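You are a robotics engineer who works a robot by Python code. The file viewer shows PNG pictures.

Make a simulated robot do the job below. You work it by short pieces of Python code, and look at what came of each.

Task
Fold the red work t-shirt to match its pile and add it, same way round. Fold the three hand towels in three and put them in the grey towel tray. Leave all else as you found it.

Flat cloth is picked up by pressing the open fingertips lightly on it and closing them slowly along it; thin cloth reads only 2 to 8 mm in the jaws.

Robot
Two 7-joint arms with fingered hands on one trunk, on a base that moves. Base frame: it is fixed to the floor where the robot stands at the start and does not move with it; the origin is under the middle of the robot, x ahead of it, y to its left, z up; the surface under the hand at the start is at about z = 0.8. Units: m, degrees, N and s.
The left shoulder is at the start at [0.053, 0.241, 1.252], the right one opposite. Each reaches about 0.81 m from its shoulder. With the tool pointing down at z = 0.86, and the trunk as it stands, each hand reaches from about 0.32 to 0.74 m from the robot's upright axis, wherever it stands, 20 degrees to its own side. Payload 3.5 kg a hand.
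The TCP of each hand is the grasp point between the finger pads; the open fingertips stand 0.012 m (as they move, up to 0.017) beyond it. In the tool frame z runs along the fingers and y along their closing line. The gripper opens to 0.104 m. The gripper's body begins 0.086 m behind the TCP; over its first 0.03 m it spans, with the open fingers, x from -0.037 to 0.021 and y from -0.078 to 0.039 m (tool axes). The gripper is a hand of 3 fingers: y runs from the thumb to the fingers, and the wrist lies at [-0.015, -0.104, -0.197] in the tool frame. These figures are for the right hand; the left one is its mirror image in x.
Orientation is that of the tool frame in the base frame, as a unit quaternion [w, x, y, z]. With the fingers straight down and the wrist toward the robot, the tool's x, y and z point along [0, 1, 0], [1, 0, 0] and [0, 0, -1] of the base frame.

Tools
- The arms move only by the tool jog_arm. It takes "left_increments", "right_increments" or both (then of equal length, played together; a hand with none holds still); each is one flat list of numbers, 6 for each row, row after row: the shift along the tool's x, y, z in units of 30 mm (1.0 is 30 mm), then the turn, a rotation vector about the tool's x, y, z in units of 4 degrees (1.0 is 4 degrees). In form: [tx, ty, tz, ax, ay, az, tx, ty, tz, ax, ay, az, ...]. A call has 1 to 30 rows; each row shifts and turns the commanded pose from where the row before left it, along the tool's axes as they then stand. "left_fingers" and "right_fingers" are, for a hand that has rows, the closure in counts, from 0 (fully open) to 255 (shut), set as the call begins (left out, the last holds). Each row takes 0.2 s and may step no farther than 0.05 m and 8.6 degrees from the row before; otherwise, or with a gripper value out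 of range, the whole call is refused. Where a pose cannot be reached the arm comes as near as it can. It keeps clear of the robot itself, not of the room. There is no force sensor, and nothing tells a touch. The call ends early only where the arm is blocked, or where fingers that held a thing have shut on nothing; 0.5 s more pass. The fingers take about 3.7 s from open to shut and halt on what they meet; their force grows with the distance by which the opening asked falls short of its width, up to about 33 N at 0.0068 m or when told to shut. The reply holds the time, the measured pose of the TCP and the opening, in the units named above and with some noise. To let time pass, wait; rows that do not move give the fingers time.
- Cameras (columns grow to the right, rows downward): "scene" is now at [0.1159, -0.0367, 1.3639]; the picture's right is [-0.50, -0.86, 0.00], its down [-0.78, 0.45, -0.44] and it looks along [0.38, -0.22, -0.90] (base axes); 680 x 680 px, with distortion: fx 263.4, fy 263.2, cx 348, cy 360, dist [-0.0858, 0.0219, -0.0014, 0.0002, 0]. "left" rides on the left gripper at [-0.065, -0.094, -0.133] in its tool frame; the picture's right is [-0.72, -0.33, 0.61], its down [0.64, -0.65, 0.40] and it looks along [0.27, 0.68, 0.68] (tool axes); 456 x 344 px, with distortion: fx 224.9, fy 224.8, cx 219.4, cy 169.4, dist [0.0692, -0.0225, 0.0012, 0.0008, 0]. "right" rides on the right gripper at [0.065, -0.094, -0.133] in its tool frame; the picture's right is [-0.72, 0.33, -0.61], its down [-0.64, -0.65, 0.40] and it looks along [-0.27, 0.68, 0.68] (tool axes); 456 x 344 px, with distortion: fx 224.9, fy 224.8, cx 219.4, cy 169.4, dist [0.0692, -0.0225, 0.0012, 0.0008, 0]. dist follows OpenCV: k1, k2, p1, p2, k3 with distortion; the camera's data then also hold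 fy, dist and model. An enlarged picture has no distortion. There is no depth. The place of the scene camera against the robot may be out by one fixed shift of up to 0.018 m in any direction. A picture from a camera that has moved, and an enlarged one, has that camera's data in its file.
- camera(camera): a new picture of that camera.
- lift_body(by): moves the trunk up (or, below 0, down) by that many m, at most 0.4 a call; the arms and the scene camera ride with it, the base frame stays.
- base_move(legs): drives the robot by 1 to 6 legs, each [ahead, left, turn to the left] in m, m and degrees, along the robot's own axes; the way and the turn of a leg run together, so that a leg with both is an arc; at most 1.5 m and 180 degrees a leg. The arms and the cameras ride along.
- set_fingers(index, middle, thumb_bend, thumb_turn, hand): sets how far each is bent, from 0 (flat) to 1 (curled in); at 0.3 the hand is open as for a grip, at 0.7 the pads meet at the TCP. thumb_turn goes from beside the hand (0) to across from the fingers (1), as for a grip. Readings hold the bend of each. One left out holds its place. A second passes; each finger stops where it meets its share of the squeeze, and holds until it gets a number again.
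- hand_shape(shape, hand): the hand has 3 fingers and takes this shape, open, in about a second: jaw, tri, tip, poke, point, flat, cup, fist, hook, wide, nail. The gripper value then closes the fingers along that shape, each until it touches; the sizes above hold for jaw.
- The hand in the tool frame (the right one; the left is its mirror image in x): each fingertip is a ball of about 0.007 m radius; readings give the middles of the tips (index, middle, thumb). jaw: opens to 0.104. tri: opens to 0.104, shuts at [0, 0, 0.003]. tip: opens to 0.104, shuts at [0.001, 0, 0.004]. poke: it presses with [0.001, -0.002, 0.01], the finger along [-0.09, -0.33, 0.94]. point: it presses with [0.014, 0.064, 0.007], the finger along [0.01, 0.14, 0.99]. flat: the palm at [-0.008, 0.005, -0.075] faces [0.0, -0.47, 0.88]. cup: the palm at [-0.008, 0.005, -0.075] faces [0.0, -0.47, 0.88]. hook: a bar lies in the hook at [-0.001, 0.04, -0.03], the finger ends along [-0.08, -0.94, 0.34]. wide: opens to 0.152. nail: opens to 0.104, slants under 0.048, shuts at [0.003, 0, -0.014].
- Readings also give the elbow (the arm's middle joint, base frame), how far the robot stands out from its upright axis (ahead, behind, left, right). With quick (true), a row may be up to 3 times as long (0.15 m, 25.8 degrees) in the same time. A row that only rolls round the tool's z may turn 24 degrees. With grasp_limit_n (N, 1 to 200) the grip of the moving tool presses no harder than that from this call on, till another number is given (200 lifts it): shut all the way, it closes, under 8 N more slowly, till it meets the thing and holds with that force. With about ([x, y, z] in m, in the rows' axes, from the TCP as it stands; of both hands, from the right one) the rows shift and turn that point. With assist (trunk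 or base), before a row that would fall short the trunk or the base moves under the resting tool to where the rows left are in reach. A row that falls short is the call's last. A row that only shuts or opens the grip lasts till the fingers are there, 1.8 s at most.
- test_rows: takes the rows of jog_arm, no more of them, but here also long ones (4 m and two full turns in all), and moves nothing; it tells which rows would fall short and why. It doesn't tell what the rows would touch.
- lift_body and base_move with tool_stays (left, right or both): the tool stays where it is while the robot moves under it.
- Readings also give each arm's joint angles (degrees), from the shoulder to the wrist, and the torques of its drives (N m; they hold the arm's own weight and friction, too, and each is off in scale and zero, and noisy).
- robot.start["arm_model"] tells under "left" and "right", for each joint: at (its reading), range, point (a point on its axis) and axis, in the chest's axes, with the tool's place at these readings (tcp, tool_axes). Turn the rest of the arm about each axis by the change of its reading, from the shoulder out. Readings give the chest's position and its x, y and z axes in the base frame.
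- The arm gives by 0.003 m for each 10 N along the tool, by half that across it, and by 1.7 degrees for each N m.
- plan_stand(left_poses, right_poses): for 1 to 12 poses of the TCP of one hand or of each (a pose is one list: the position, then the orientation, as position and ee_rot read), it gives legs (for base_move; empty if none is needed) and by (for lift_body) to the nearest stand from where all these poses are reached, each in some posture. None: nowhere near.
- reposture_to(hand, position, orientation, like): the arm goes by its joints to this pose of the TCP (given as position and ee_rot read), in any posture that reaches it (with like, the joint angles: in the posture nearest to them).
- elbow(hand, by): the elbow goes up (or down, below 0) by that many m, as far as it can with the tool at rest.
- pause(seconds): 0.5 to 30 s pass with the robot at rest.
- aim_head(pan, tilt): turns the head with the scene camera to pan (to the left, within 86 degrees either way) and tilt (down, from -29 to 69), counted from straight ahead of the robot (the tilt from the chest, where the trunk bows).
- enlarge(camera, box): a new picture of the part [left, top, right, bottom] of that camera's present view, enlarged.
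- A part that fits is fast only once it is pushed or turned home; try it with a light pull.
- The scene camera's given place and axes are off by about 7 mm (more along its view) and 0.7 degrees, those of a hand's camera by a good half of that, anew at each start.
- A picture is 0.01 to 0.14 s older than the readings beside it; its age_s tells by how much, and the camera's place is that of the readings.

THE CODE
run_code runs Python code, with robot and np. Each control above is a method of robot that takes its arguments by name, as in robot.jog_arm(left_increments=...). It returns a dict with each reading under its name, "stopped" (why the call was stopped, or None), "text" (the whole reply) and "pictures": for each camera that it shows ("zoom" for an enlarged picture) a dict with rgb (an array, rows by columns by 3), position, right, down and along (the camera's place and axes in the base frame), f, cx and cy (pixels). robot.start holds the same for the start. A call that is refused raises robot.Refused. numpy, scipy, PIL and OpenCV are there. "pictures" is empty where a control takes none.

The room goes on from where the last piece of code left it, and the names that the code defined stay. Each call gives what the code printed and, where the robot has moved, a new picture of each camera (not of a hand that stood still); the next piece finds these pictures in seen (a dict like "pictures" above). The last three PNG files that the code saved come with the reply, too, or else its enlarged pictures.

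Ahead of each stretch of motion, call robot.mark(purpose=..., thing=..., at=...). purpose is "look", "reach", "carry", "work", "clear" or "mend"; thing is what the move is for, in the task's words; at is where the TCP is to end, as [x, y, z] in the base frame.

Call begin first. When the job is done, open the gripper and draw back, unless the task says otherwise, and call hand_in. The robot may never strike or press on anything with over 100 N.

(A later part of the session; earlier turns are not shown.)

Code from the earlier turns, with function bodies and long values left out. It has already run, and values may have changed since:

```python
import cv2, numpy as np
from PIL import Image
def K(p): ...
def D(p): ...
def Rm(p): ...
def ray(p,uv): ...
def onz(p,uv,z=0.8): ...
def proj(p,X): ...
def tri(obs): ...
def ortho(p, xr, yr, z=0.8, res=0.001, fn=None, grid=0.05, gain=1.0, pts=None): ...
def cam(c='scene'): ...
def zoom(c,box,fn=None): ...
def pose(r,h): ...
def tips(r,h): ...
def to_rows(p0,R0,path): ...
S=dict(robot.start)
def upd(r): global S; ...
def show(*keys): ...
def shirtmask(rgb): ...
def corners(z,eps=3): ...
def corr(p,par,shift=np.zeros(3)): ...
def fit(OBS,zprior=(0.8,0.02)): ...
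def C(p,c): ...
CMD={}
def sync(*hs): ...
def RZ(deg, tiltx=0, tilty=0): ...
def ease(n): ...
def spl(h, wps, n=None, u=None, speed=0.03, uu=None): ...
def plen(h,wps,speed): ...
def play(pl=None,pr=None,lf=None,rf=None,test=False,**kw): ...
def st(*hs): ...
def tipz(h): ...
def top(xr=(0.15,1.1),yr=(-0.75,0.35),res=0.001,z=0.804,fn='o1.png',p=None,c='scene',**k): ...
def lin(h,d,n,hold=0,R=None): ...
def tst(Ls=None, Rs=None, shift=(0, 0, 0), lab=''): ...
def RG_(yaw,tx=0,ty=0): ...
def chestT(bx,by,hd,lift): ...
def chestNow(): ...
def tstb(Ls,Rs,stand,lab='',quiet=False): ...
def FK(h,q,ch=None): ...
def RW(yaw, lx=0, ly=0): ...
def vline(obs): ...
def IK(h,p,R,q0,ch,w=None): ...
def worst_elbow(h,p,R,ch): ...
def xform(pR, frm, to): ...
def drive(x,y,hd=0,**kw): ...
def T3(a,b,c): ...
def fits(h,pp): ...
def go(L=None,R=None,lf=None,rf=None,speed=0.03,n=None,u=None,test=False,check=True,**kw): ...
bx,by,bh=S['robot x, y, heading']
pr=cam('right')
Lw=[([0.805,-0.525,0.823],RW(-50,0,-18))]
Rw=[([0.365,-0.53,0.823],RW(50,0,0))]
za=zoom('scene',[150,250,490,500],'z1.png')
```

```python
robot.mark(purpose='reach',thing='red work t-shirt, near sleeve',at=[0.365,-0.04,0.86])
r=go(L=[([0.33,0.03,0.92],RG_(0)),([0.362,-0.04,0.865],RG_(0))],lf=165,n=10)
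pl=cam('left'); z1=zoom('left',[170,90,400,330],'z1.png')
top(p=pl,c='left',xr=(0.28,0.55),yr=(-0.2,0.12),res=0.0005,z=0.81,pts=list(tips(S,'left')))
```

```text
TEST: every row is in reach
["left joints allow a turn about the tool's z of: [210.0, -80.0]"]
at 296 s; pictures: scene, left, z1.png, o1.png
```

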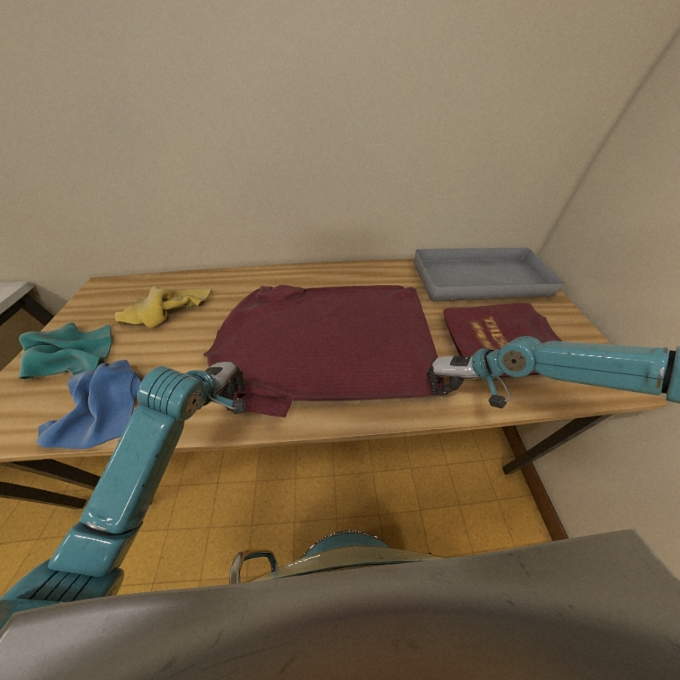

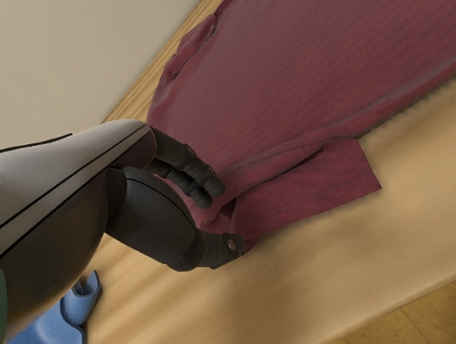

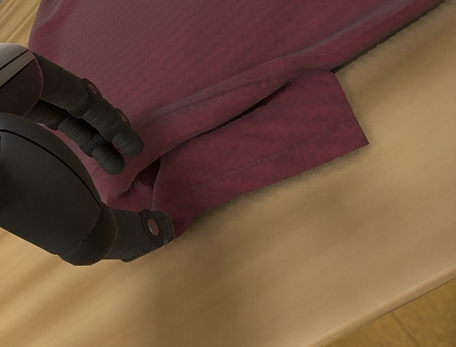

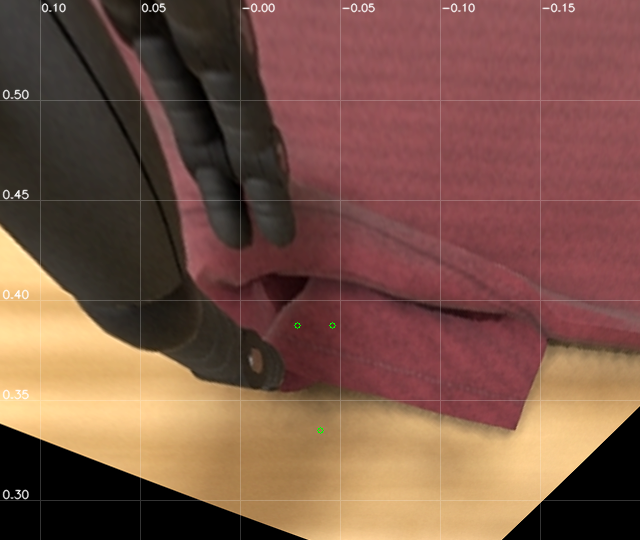

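```python
st('left','right')
p=cam('scene')
top((0.25,0.95),(-0.75,0.3),0.001,0.805,'o1.png',p,'scene')
```

```text
left pos [ 0.3617 -0.0399  0.8654] err mm [-0.3  0.1  0.4] rot err [0.2 0.2 0.1] w 0.0346 bend [0.56, 0.56, 0.58, 1.0]
   tips [[0.3876, -0.0459, 0.8623], [0.3876, -0.0284, 0.8625], [0.3351, -0.04, 0.862]]
   q [12.3, 22.8, -17.3, 115.1, 9.8, -78.1, 24.3] tau [5.31, 2.01, 2.75, 4.99, 0.07, 0.54, 0.1]
right pos [ 0.3674 -0.5267  0.8228] err mm [-0.5  0.5  0.4] rot err [ 0.1 -0.1 -0.1] w 0.0 bend [0.7, 0.7, 0.7, 1.0]
   tips [[0.3652, -0.5201, 0.8185], [0.3798, -0.5313, 0.8167], [0.3612, -0.5338, 0.8181]]
   q [71.1, 58.7, -102.6, 92.8, 91.5, -20.7, -24.5] tau [7.58, 2.83, 5.83, 1.59, 0.14, 0.44, -0.02]
at 296 s; pictures: o1.png
```

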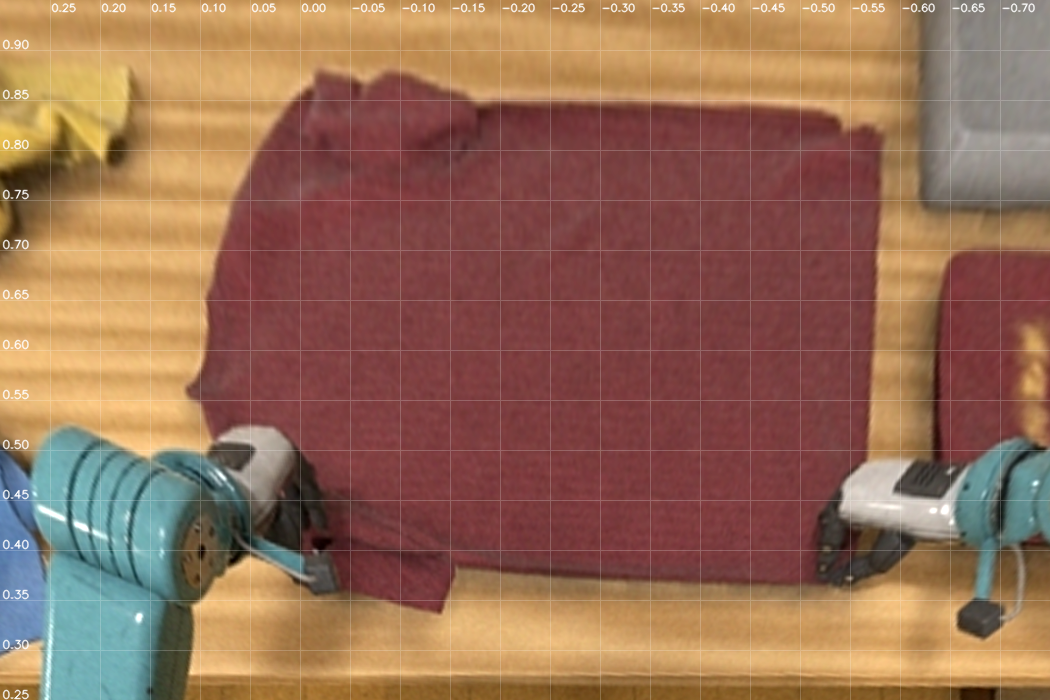

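```python
pl_=cam('left'); Image.fromarray(pl_['rgb']).resize((1368,1032),Image.LANCZOS).save('l.png')
p=cam('scene'); Image.fromarray(p['rgb']).resize((1020,1020),Image.LANCZOS).save('s.png')
top((0.25,0.6),(-0.3,0.15),0.0005,0.805,'o1.png',pl_,'left')
print(S['robot x, y, heading'], [k for k in S.keys()])
```

```text
[-0.1022, -0.2706, 0.6] ['stopped', 'text', 'time_s', 'left_position', 'left_ee_rot', 'left_grip_width', 'left_shape', 'left_bend', 'left_fingertips', 'left_joint angles', 'left_joint torques', 'left_elbow', 'right_position', 'right_ee_rot', 'right_grip_width', 'right_shape', 'right_bend', 'right_fingertips', 'right_joint angles', 'right_joint torques', 'right_elbow', 'trunk travel left (down, up)', 'robot x, y, heading', 'stands out', 'chest position', 'chest axes', 'head pan, tilt', 'pictures', 'arm_model', "left joints allow a turn about the tool's z of", "right joints allow a turn about the tool's z of"]
at 296 s; pictures: l.png, s.png, o1.png
```

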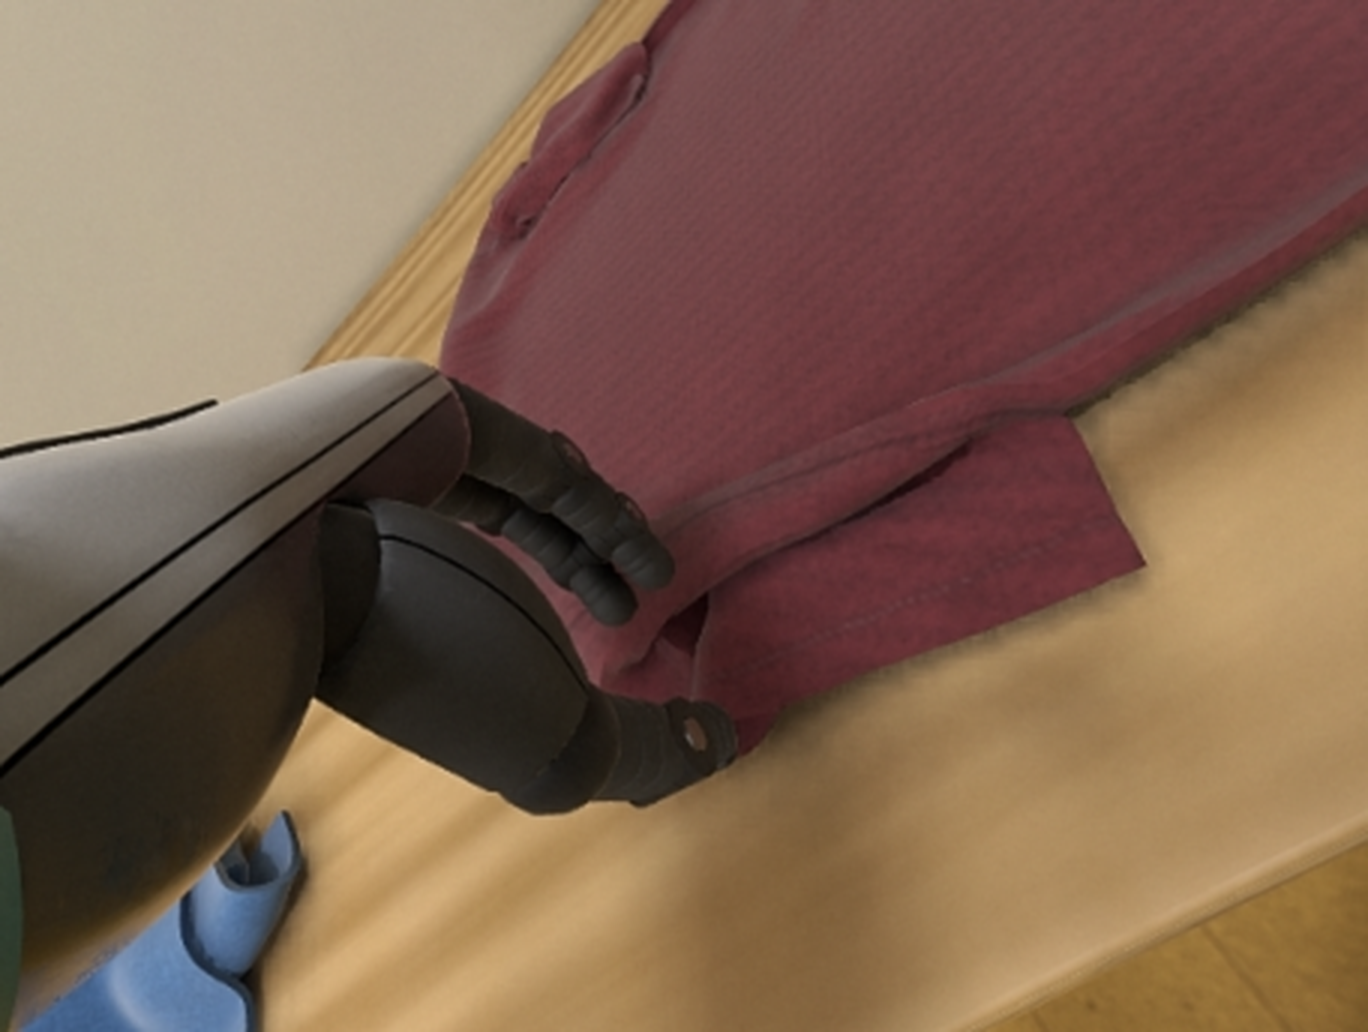

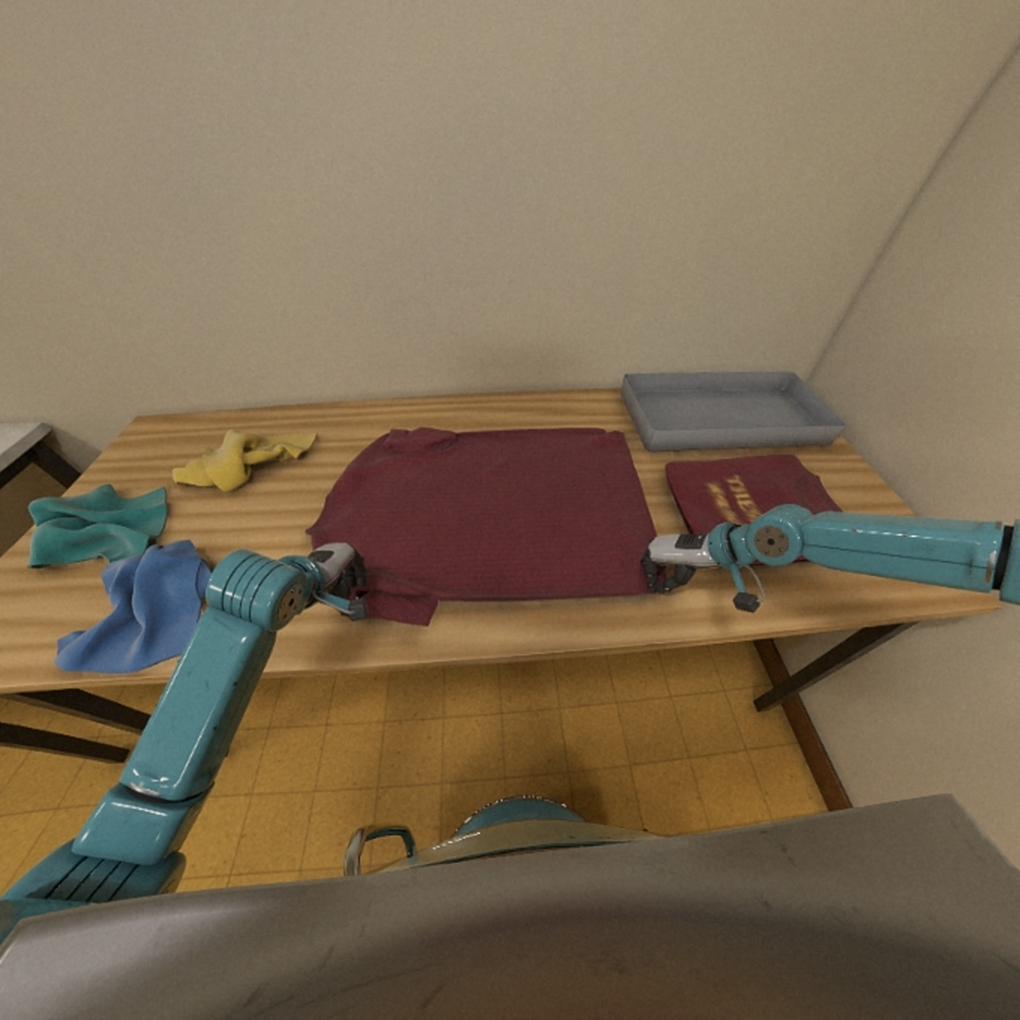

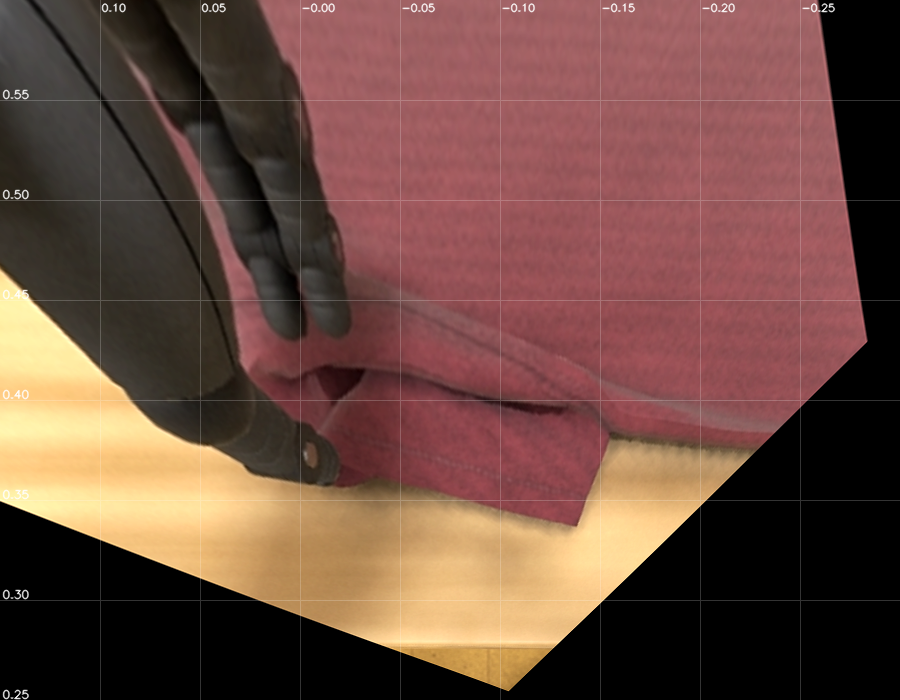

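```python
Rl=RG_(-10)
robot.mark(purpose='reach',thing='red work t-shirt (near sleeve)',at=[0.375,-0.047,0.812])
go(L=[((0.372,-0.046,0.835),Rl),((0.375,-0.047,0.8122),Rl)],lf=172,n=5)
st('left')
pl_=cam('left'); Image.fromarray(pl_['rgb']).resize((1368,1032),Image.LANCZOS).save('l.png')
```

```text
TEST: every row is in reach
["left joints allow a turn about the tool's z of: [180.0, -70.0]"]
left pos [ 0.3759 -0.047   0.8156] err mm [0.9 0.  3.4] rot err [-0.5 -0.1 -0.1] w 0.0322 bend [0.58, 0.57, 0.58, 1.0]
   tips [[0.3972, -0.0569, 0.8124], [0.4015, -0.0406, 0.8124], [0.3518, -0.0429, 0.8108]]
   q [12.8, 24.3, -19.9, 103.8, 16.4, -63.6, 15.0] tau [3.51, 1.3, 1.87, 2.83, 0.05, 0.02, 0.04]
at 298 s; pictures: scene, left, l.png
```

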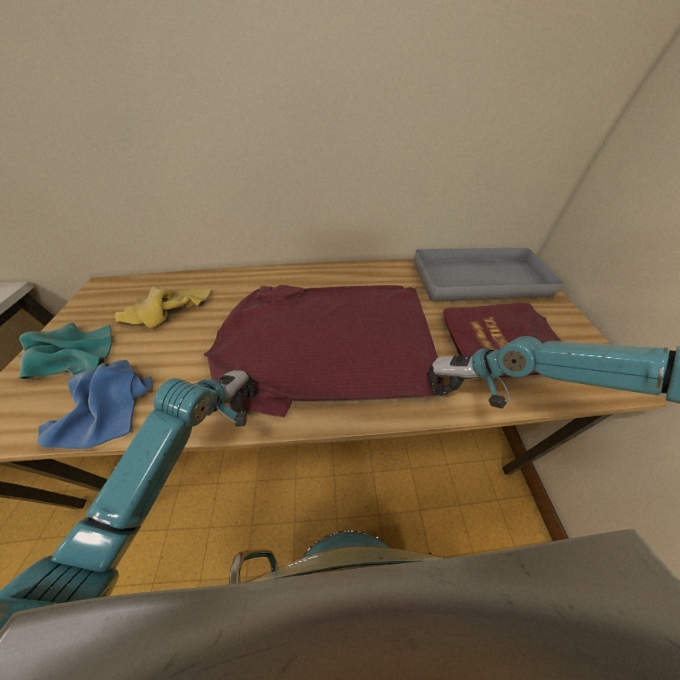

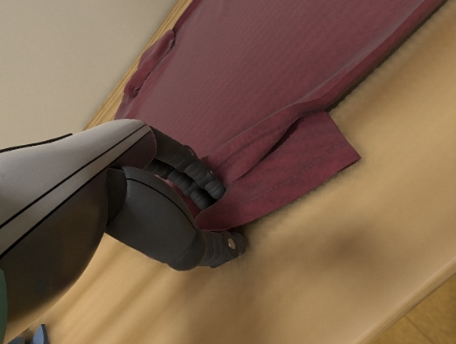

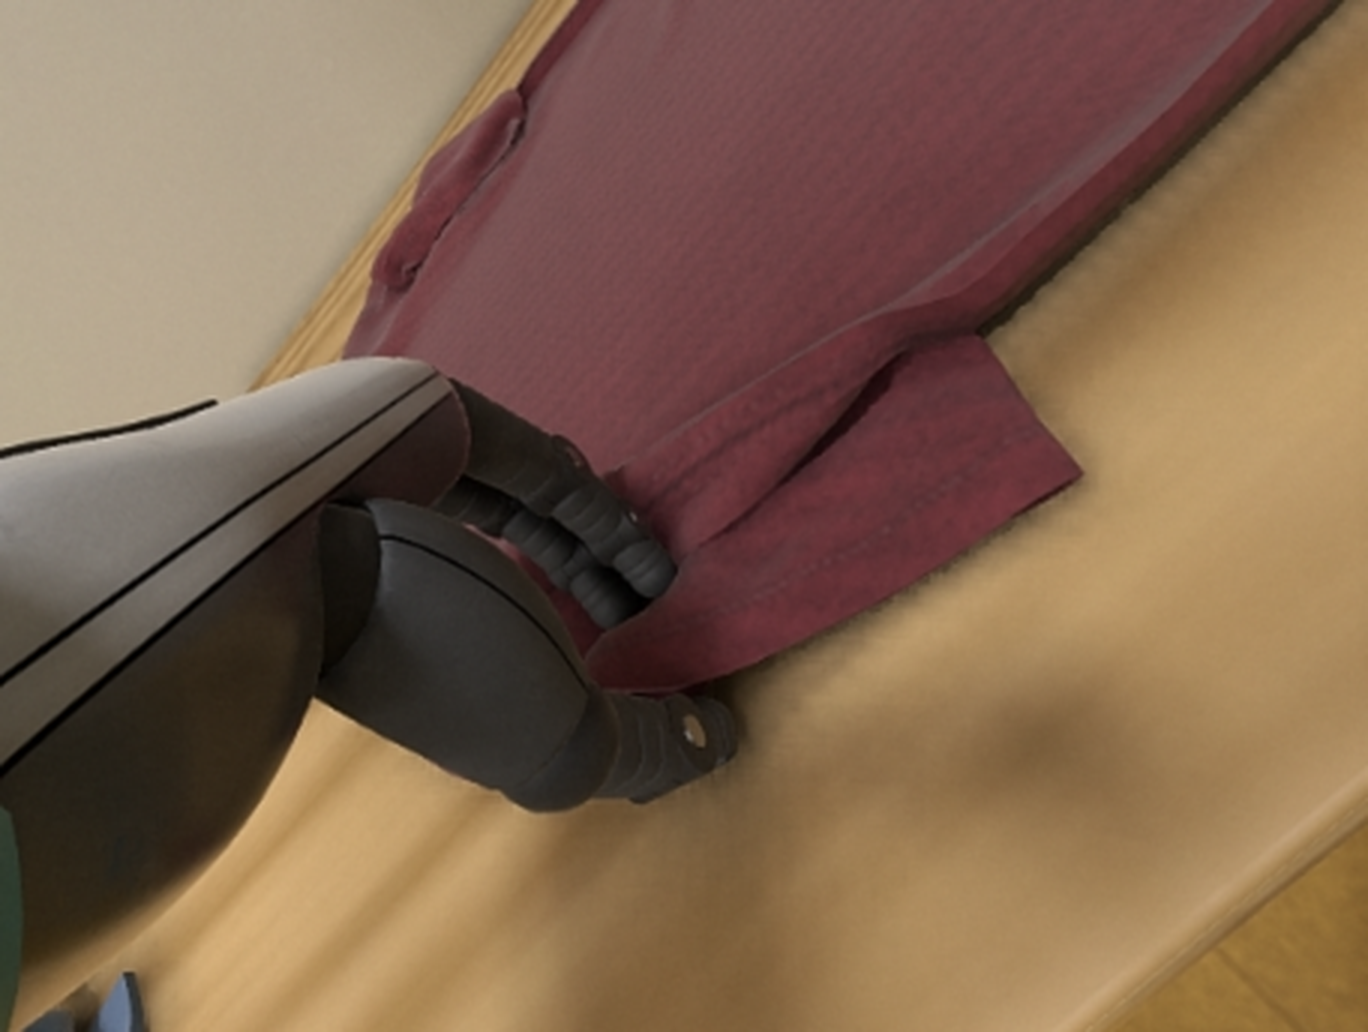

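```python
robot.mark(purpose='work',thing='red work t-shirt (near sleeve)',at=[0.39,-0.05,0.813])
d=Rl.apply([0,1,0])*0.014+np.array([0,0,0.001])
play(pl=lin('left',d,6,3),lf=255)
st('left')
go(L=[((0.372,-0.047,0.835),Rl)],n=3)
st('left')
pl_=cam('left'); Image.fromarray(pl_['rgb']).resize((1368,1032),Image.LANCZOS).save('l.png')
```

```text
["left joints allow a turn about the tool's z of: [130.0, -70.0]"]
left pos [ 0.3894 -0.0496  0.8168] err mm [ 0.6 -0.2  3.2] rot err [-0.5 -0.1 -0.1] w 0.0 bend [0.69, 0.7, 0.7, 1.0]
   tips [[0.3953, -0.0568, 0.8118], [0.396, -0.0401, 0.812], [0.3816, -0.0482, 0.8131]]
   q [15.4, 23.3, -20.4, 101.1, 16.7, -63.6, 14.4] tau [3.79, 1.86, 1.93, 3.05, 0.05, -0.22, 0.01]
TEST: every row is in reach
["left joints allow a turn about the tool's z of: [190.0, -80.0]"]
left pos [ 0.3718 -0.0469  0.8356] err mm [-0.2  0.1  0.6] rot err [-0.2  0.1 -0.2] w 0.0 bend [0.69, 0.7, 0.7, 1.0]
   tips [[0.3785, -0.055, 0.8304], [0.3781, -0.0369, 0.832], [0.364, -0.0455, 0.832]]
   q [13.1, 25.1, -19.3, 107.9, 17.1, -68.0, 15.8] tau [5.61, 1.38, 2.72, 4.49, 0.1, 0.44, 0.11]
at 301 s; pictures: scene, left, l.png
```

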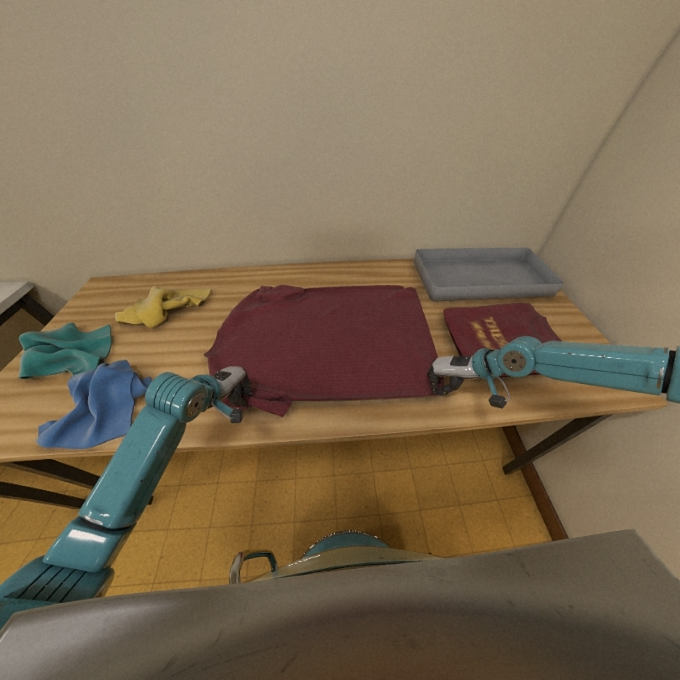

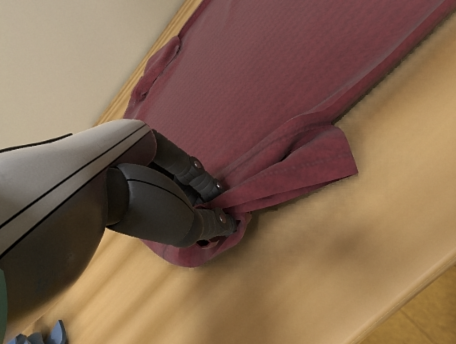

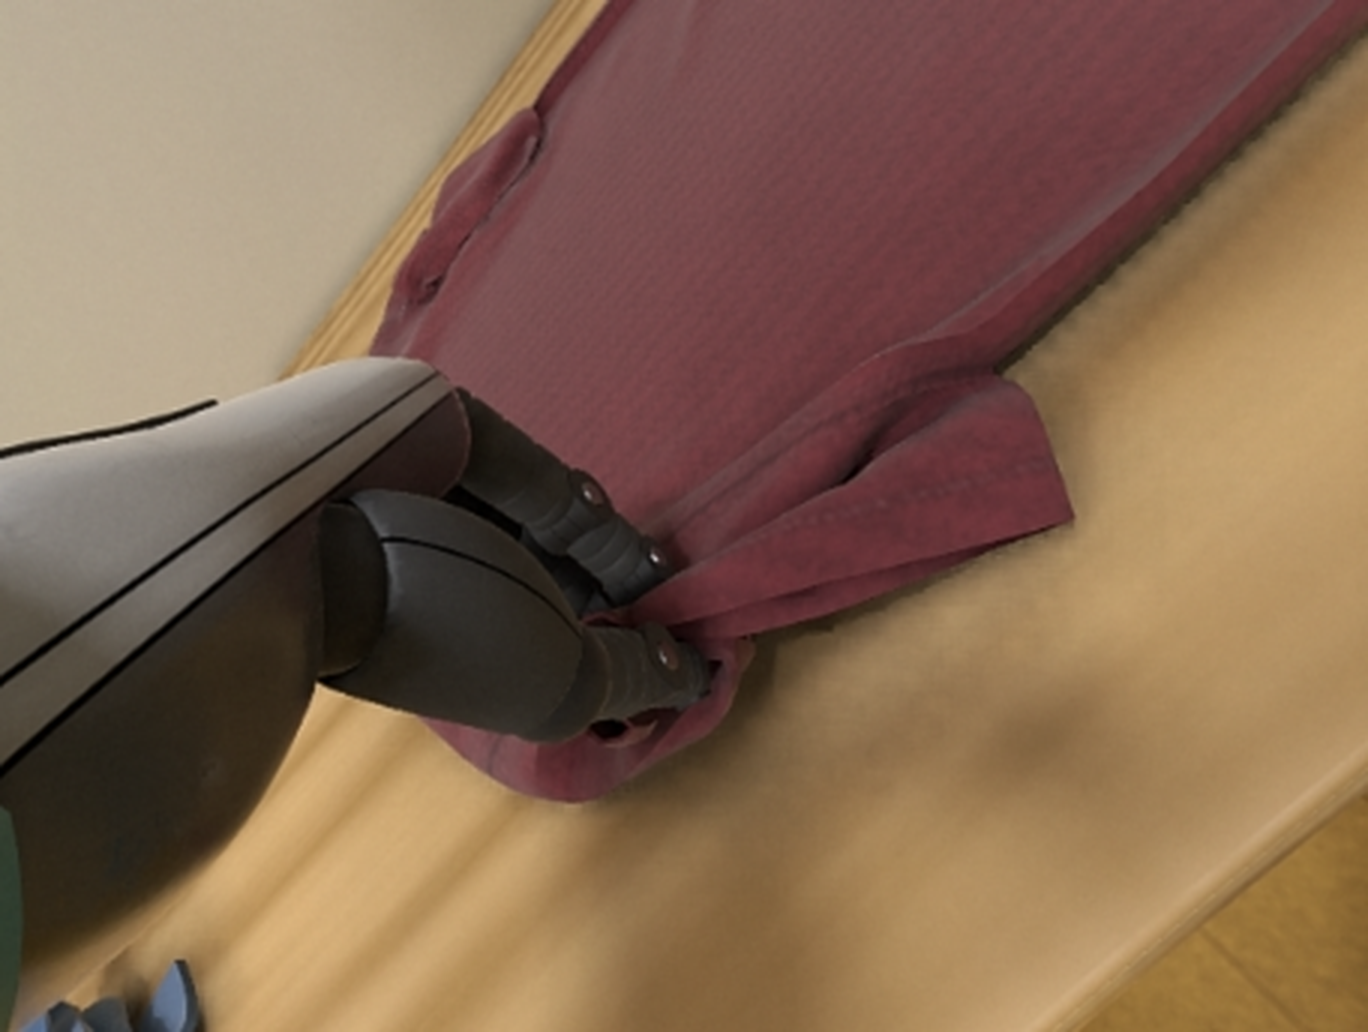

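```python
Rl=RG_(-15,8); pr0,Rr=CMD['right']; pr0=np.array(pr0)
robot.mark(purpose='work',thing='red work t-shirt (spread the near sleeve)',at=[0.215,-0.072,0.835])
L=[((0.33,-0.058,0.845),RG_(-12,3)),((0.28,-0.068,0.84),RG_(-15,6)),((0.215,-0.072,0.835),Rl)]
R=[(pr0+[-0.003,0,0],Rr),(pr0+[-0.015,0,0],Rr),(pr0+[-0.055,-0.003,0],Rr)]
go(L=L,R=R,n=10,u=[0,0.28,0.6,1])
st()
top((0.1,0.95),(-0.75,0.3),0.001,0.805,'o1.png')
```

```text
TEST: every row is in reach
["left joints allow a turn about the tool's z of: [240.0, -60.0]", "right joints allow a turn about the tool's z of: [0.0, 0.0]"]
left pos [ 0.2144 -0.0716  0.8354] err mm [-0.6  0.4  0.4] rot err [-0.2 -0.3 -0.2] w 0.0 bend [0.69, 0.71, 0.7, 1.0]
   tips [[0.2196, -0.0801, 0.8292], [0.221, -0.0621, 0.8312], [0.2058, -0.0697, 0.832]]
   q [-8.1, 31.1, -20.7, 133.3, 13.1, -77.8, 21.1] tau [2.22, 1.74, 1.9, 4.65, 0.06, 0.3, 0.1]
right pos [ 0.3123 -0.5302  0.823 ] err mm [-0.6  0.   0.6] rot err [ 0.1 -0.1 -0. ] w 0.0 bend [0.7, 0.7, 0.7, 1.0]
   tips [[0.3101, -0.5236, 0.8187], [0.3247, -0.5349, 0.8169], [0.3061, -0.5372, 0.8183]]
   q [68.3, 66.4, -103.6, 104.9, 73.1, -18.4, -8.6] tau [6.68, 2.91, 5.53, 1.96, 0.12, 0.49, -0.08]
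at 304 s; pictures: scene, right, left, o1.png
```

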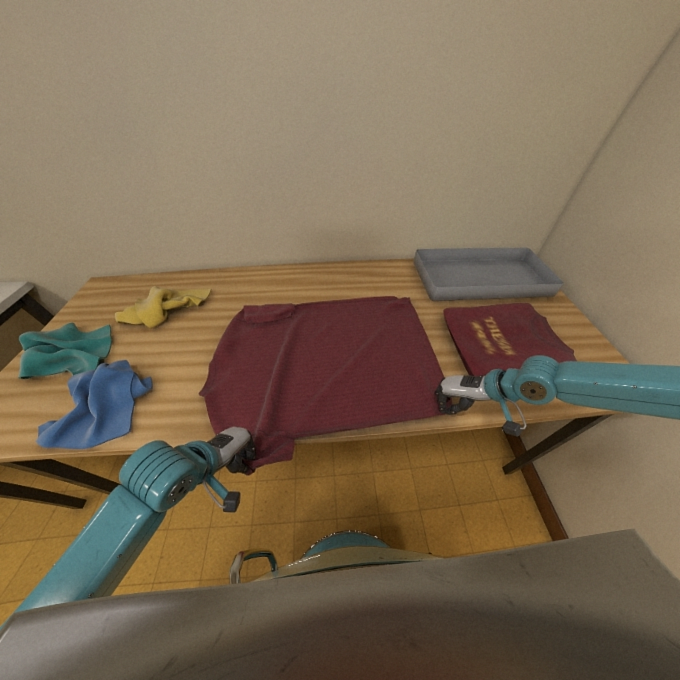

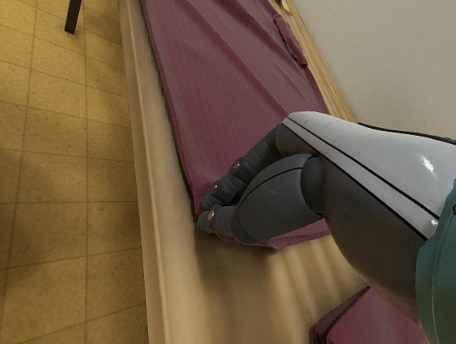

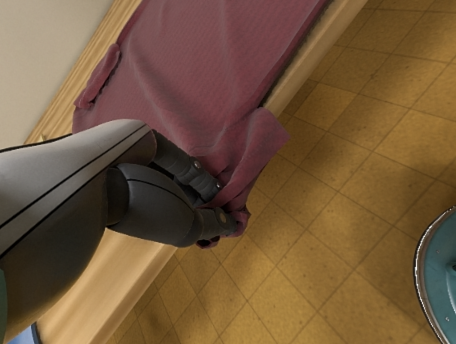

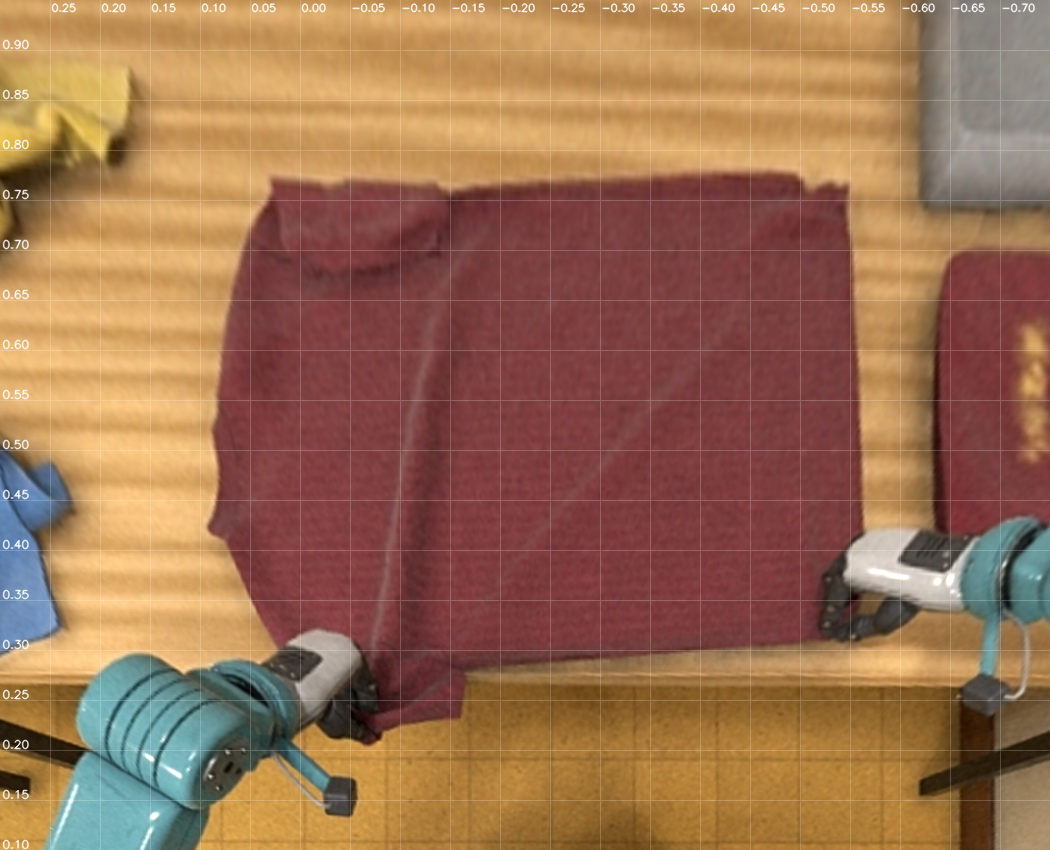

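```python
z=zoom('left',(120,70,330,280),'l.png')
z=zoom('scene',(180,390,320,520),'s.png')
z=zoom('right',(130,0,380,270),'r.png')
```

```text
at 304 s; pictures: l.png, s.png, r.png
```

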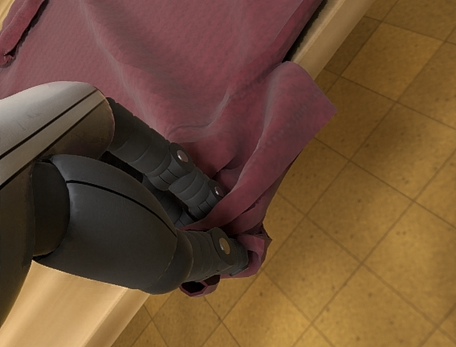

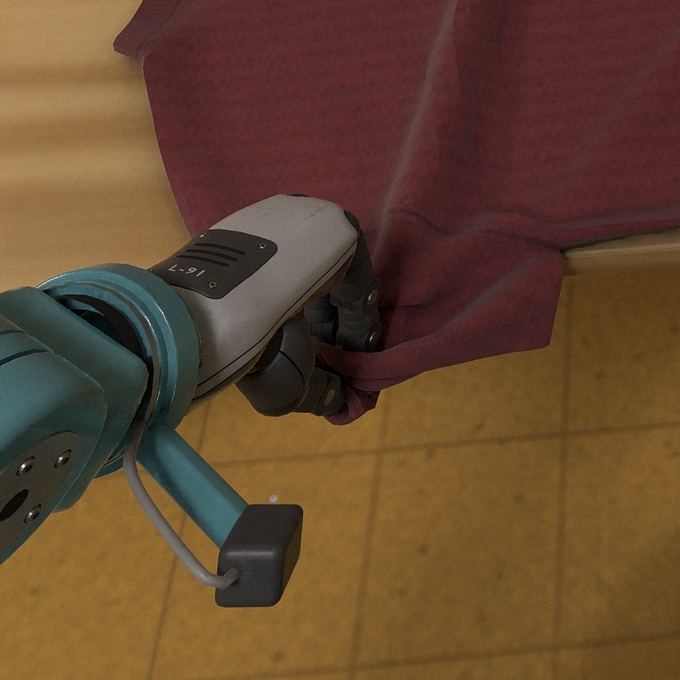

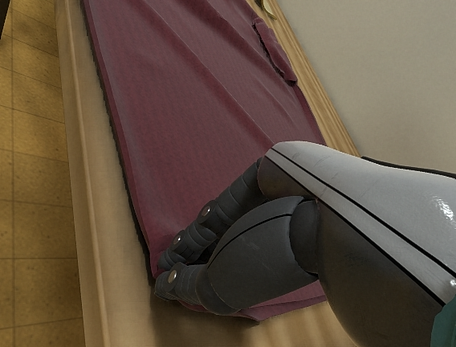

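```python
def arc(P0,P1,h,ts=(0.2,0.4,0.6,0.8,1.0),zend=None):
    P0=np.array(P0,float); P1=np.array(P1,float); out=[]
    for t in ts:
        a=np.pi*t; s=(1-np.cos(a))/2
        q=P0+(P1-P0)*s; q[2]+=h*np.sin(a)
        out.append(q)
    return out
pl0,Rl0=CMD['left']; pr0,Rr0=CMD['right']
Le=np.array([0.537,-0.049,0.836]); Re=np.array([0.505,-0.516,0.826])
ts=(0.15,0.3,0.5,0.7,0.85,1.0)
La=arc(pl0,Le,0.115,ts); Ra=arc(pr0,Re,0.07,ts)
Lw=[(q,RG_(-15+15*t,8-12*t)) for q,t in zip(La,ts)]
print(np.round(Rr0.as_matrix(),2))
Rw=[(q,Rr0) for q,t in zip(Ra,ts)]
for q in La+Ra: print(np.round(q,3))
go(L=Lw,R=Rw,test=True)
```

```text
[[-0.77  0.64  0.02]
 [ 0.64  0.77  0.02]
 [ 0.    0.03 -1.  ]]
[ 0.233 -0.071  0.887]
[ 0.281 -0.067  0.928]
[ 0.376 -0.06   0.95 ]
[ 0.471 -0.054  0.929]
[ 0.519 -0.05   0.888]
[ 0.537 -0.049  0.836]
[ 0.323 -0.529  0.854]
[ 0.352 -0.527  0.88 ]
[ 0.409 -0.523  0.894]
[ 0.465 -0.519  0.882]
[ 0.495 -0.517  0.858]
[ 0.505 -0.516  0.826]
TEST: every row is in reach
at 304 s; pictures: scene
```

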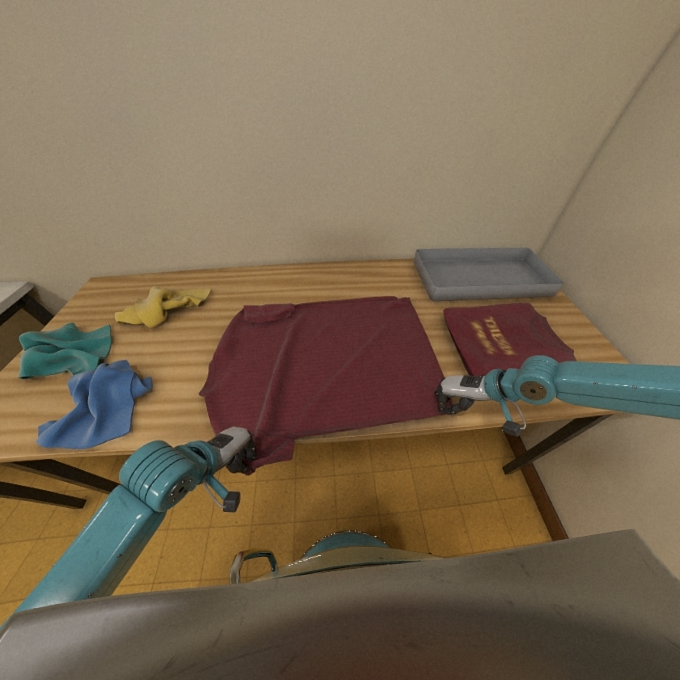

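```python
robot.mark(purpose='work',thing='red work t-shirt (fold near side in)',at=list(Le))
go(L=Lw,R=Rw,n=16,check=False)
st()
top((0.25,0.9),(-0.7,0.25),0.0008,0.808,'o1.png')
```

```text
["left joints allow a turn about the tool's z of: [60.0, -70.0]", "right joints allow a turn about the tool's z of: [10.0, -10.0]"]
left pos [ 0.5365 -0.0483  0.8367] err mm [-0.5  0.7  0.7] rot err [-0.   0.2 -0.2] w 0.0 bend [0.69, 0.71, 0.7, 1.0]
   tips [[0.5448, -0.0552, 0.8321], [0.5412, -0.0374, 0.8335], [0.5289, -0.0482, 0.8319]]
   q [40.3, 11.6, -21.8, 65.5, 9.9, -54.5, 17.3] tau [9.6, -0.88, 2.44, 4.93, 0.09, 0.6, 0.06]
right pos [ 0.5037 -0.5152  0.8261] err mm [-1.3  0.8  0.1] rot err [-0.   0.  -0.1] w 0.0 bend [0.7, 0.7, 0.7, 1.0]
   tips [[0.5015, -0.5086, 0.8218], [0.5161, -0.5198, 0.82], [0.4975, -0.5222, 0.8214]]
   q [68.4, 33.4, -85.3, 47.2, 114.7, -39.6, -56.8] tau [11.72, 2.38, 4.5, 1.68, 0.2, 0.29, 0.03]
at 307 s; pictures: scene, right, left, o1.png
```

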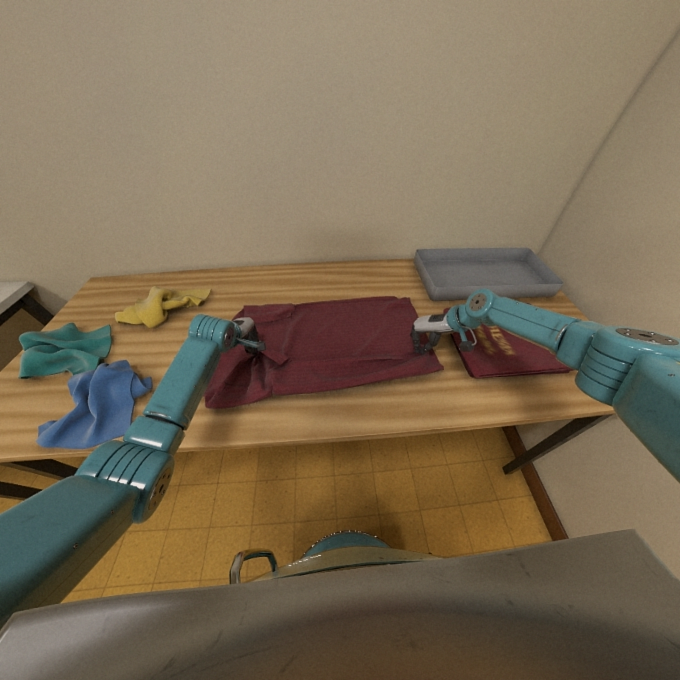

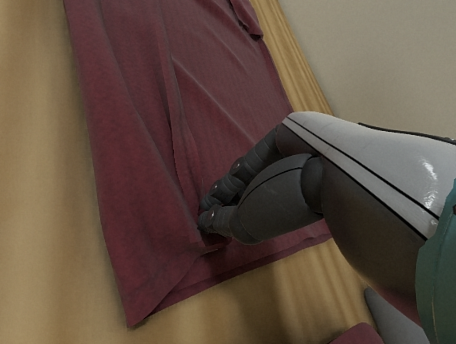

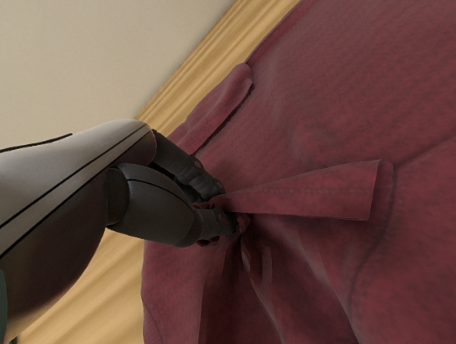

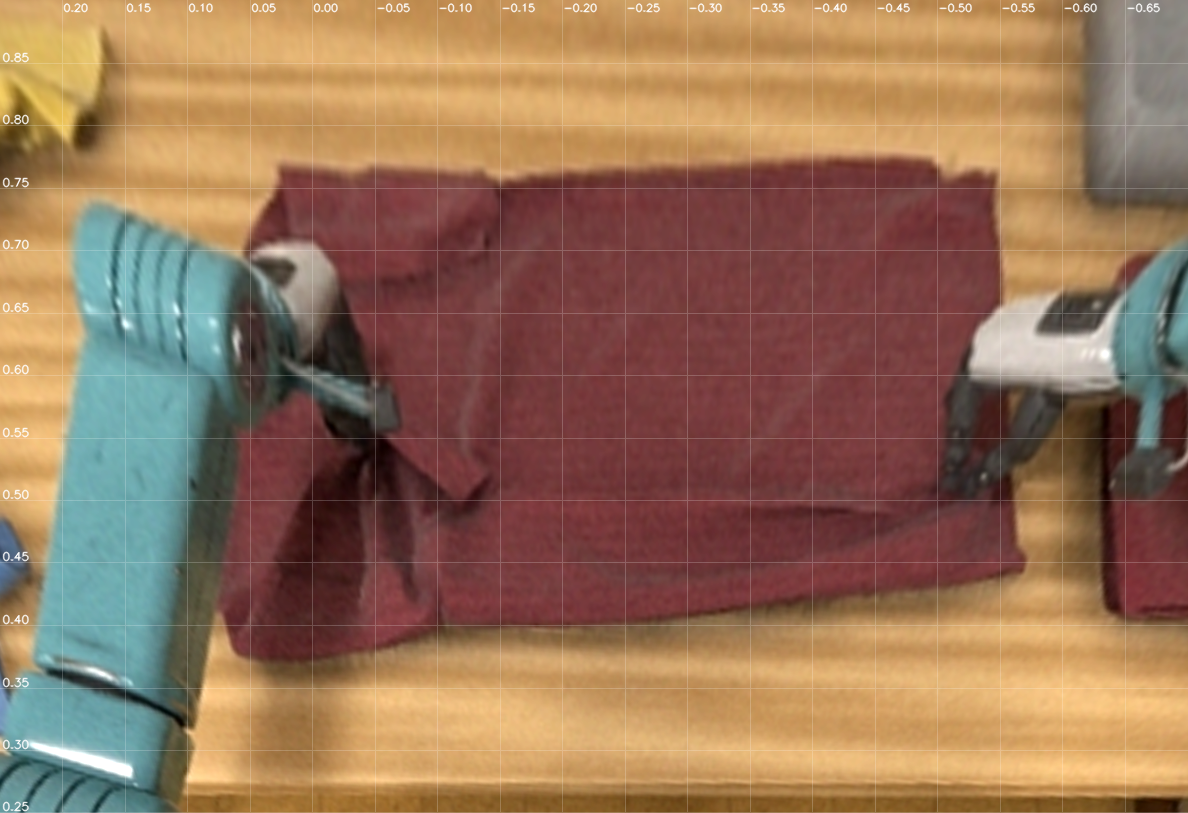

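```python
pr_=cam('right'); Image.fromarray(pr_['rgb']).resize((1368,1032),Image.LANCZOS).save('r.png')
top((0.35,0.85),(-0.65,-0.1),0.0006,0.806,'o1.png',pr_,'right')
z=zoom('scene',(190,270,460,440),'s.png')
```

```text
at 308 s; pictures: r.png, o1.png, s.png
```

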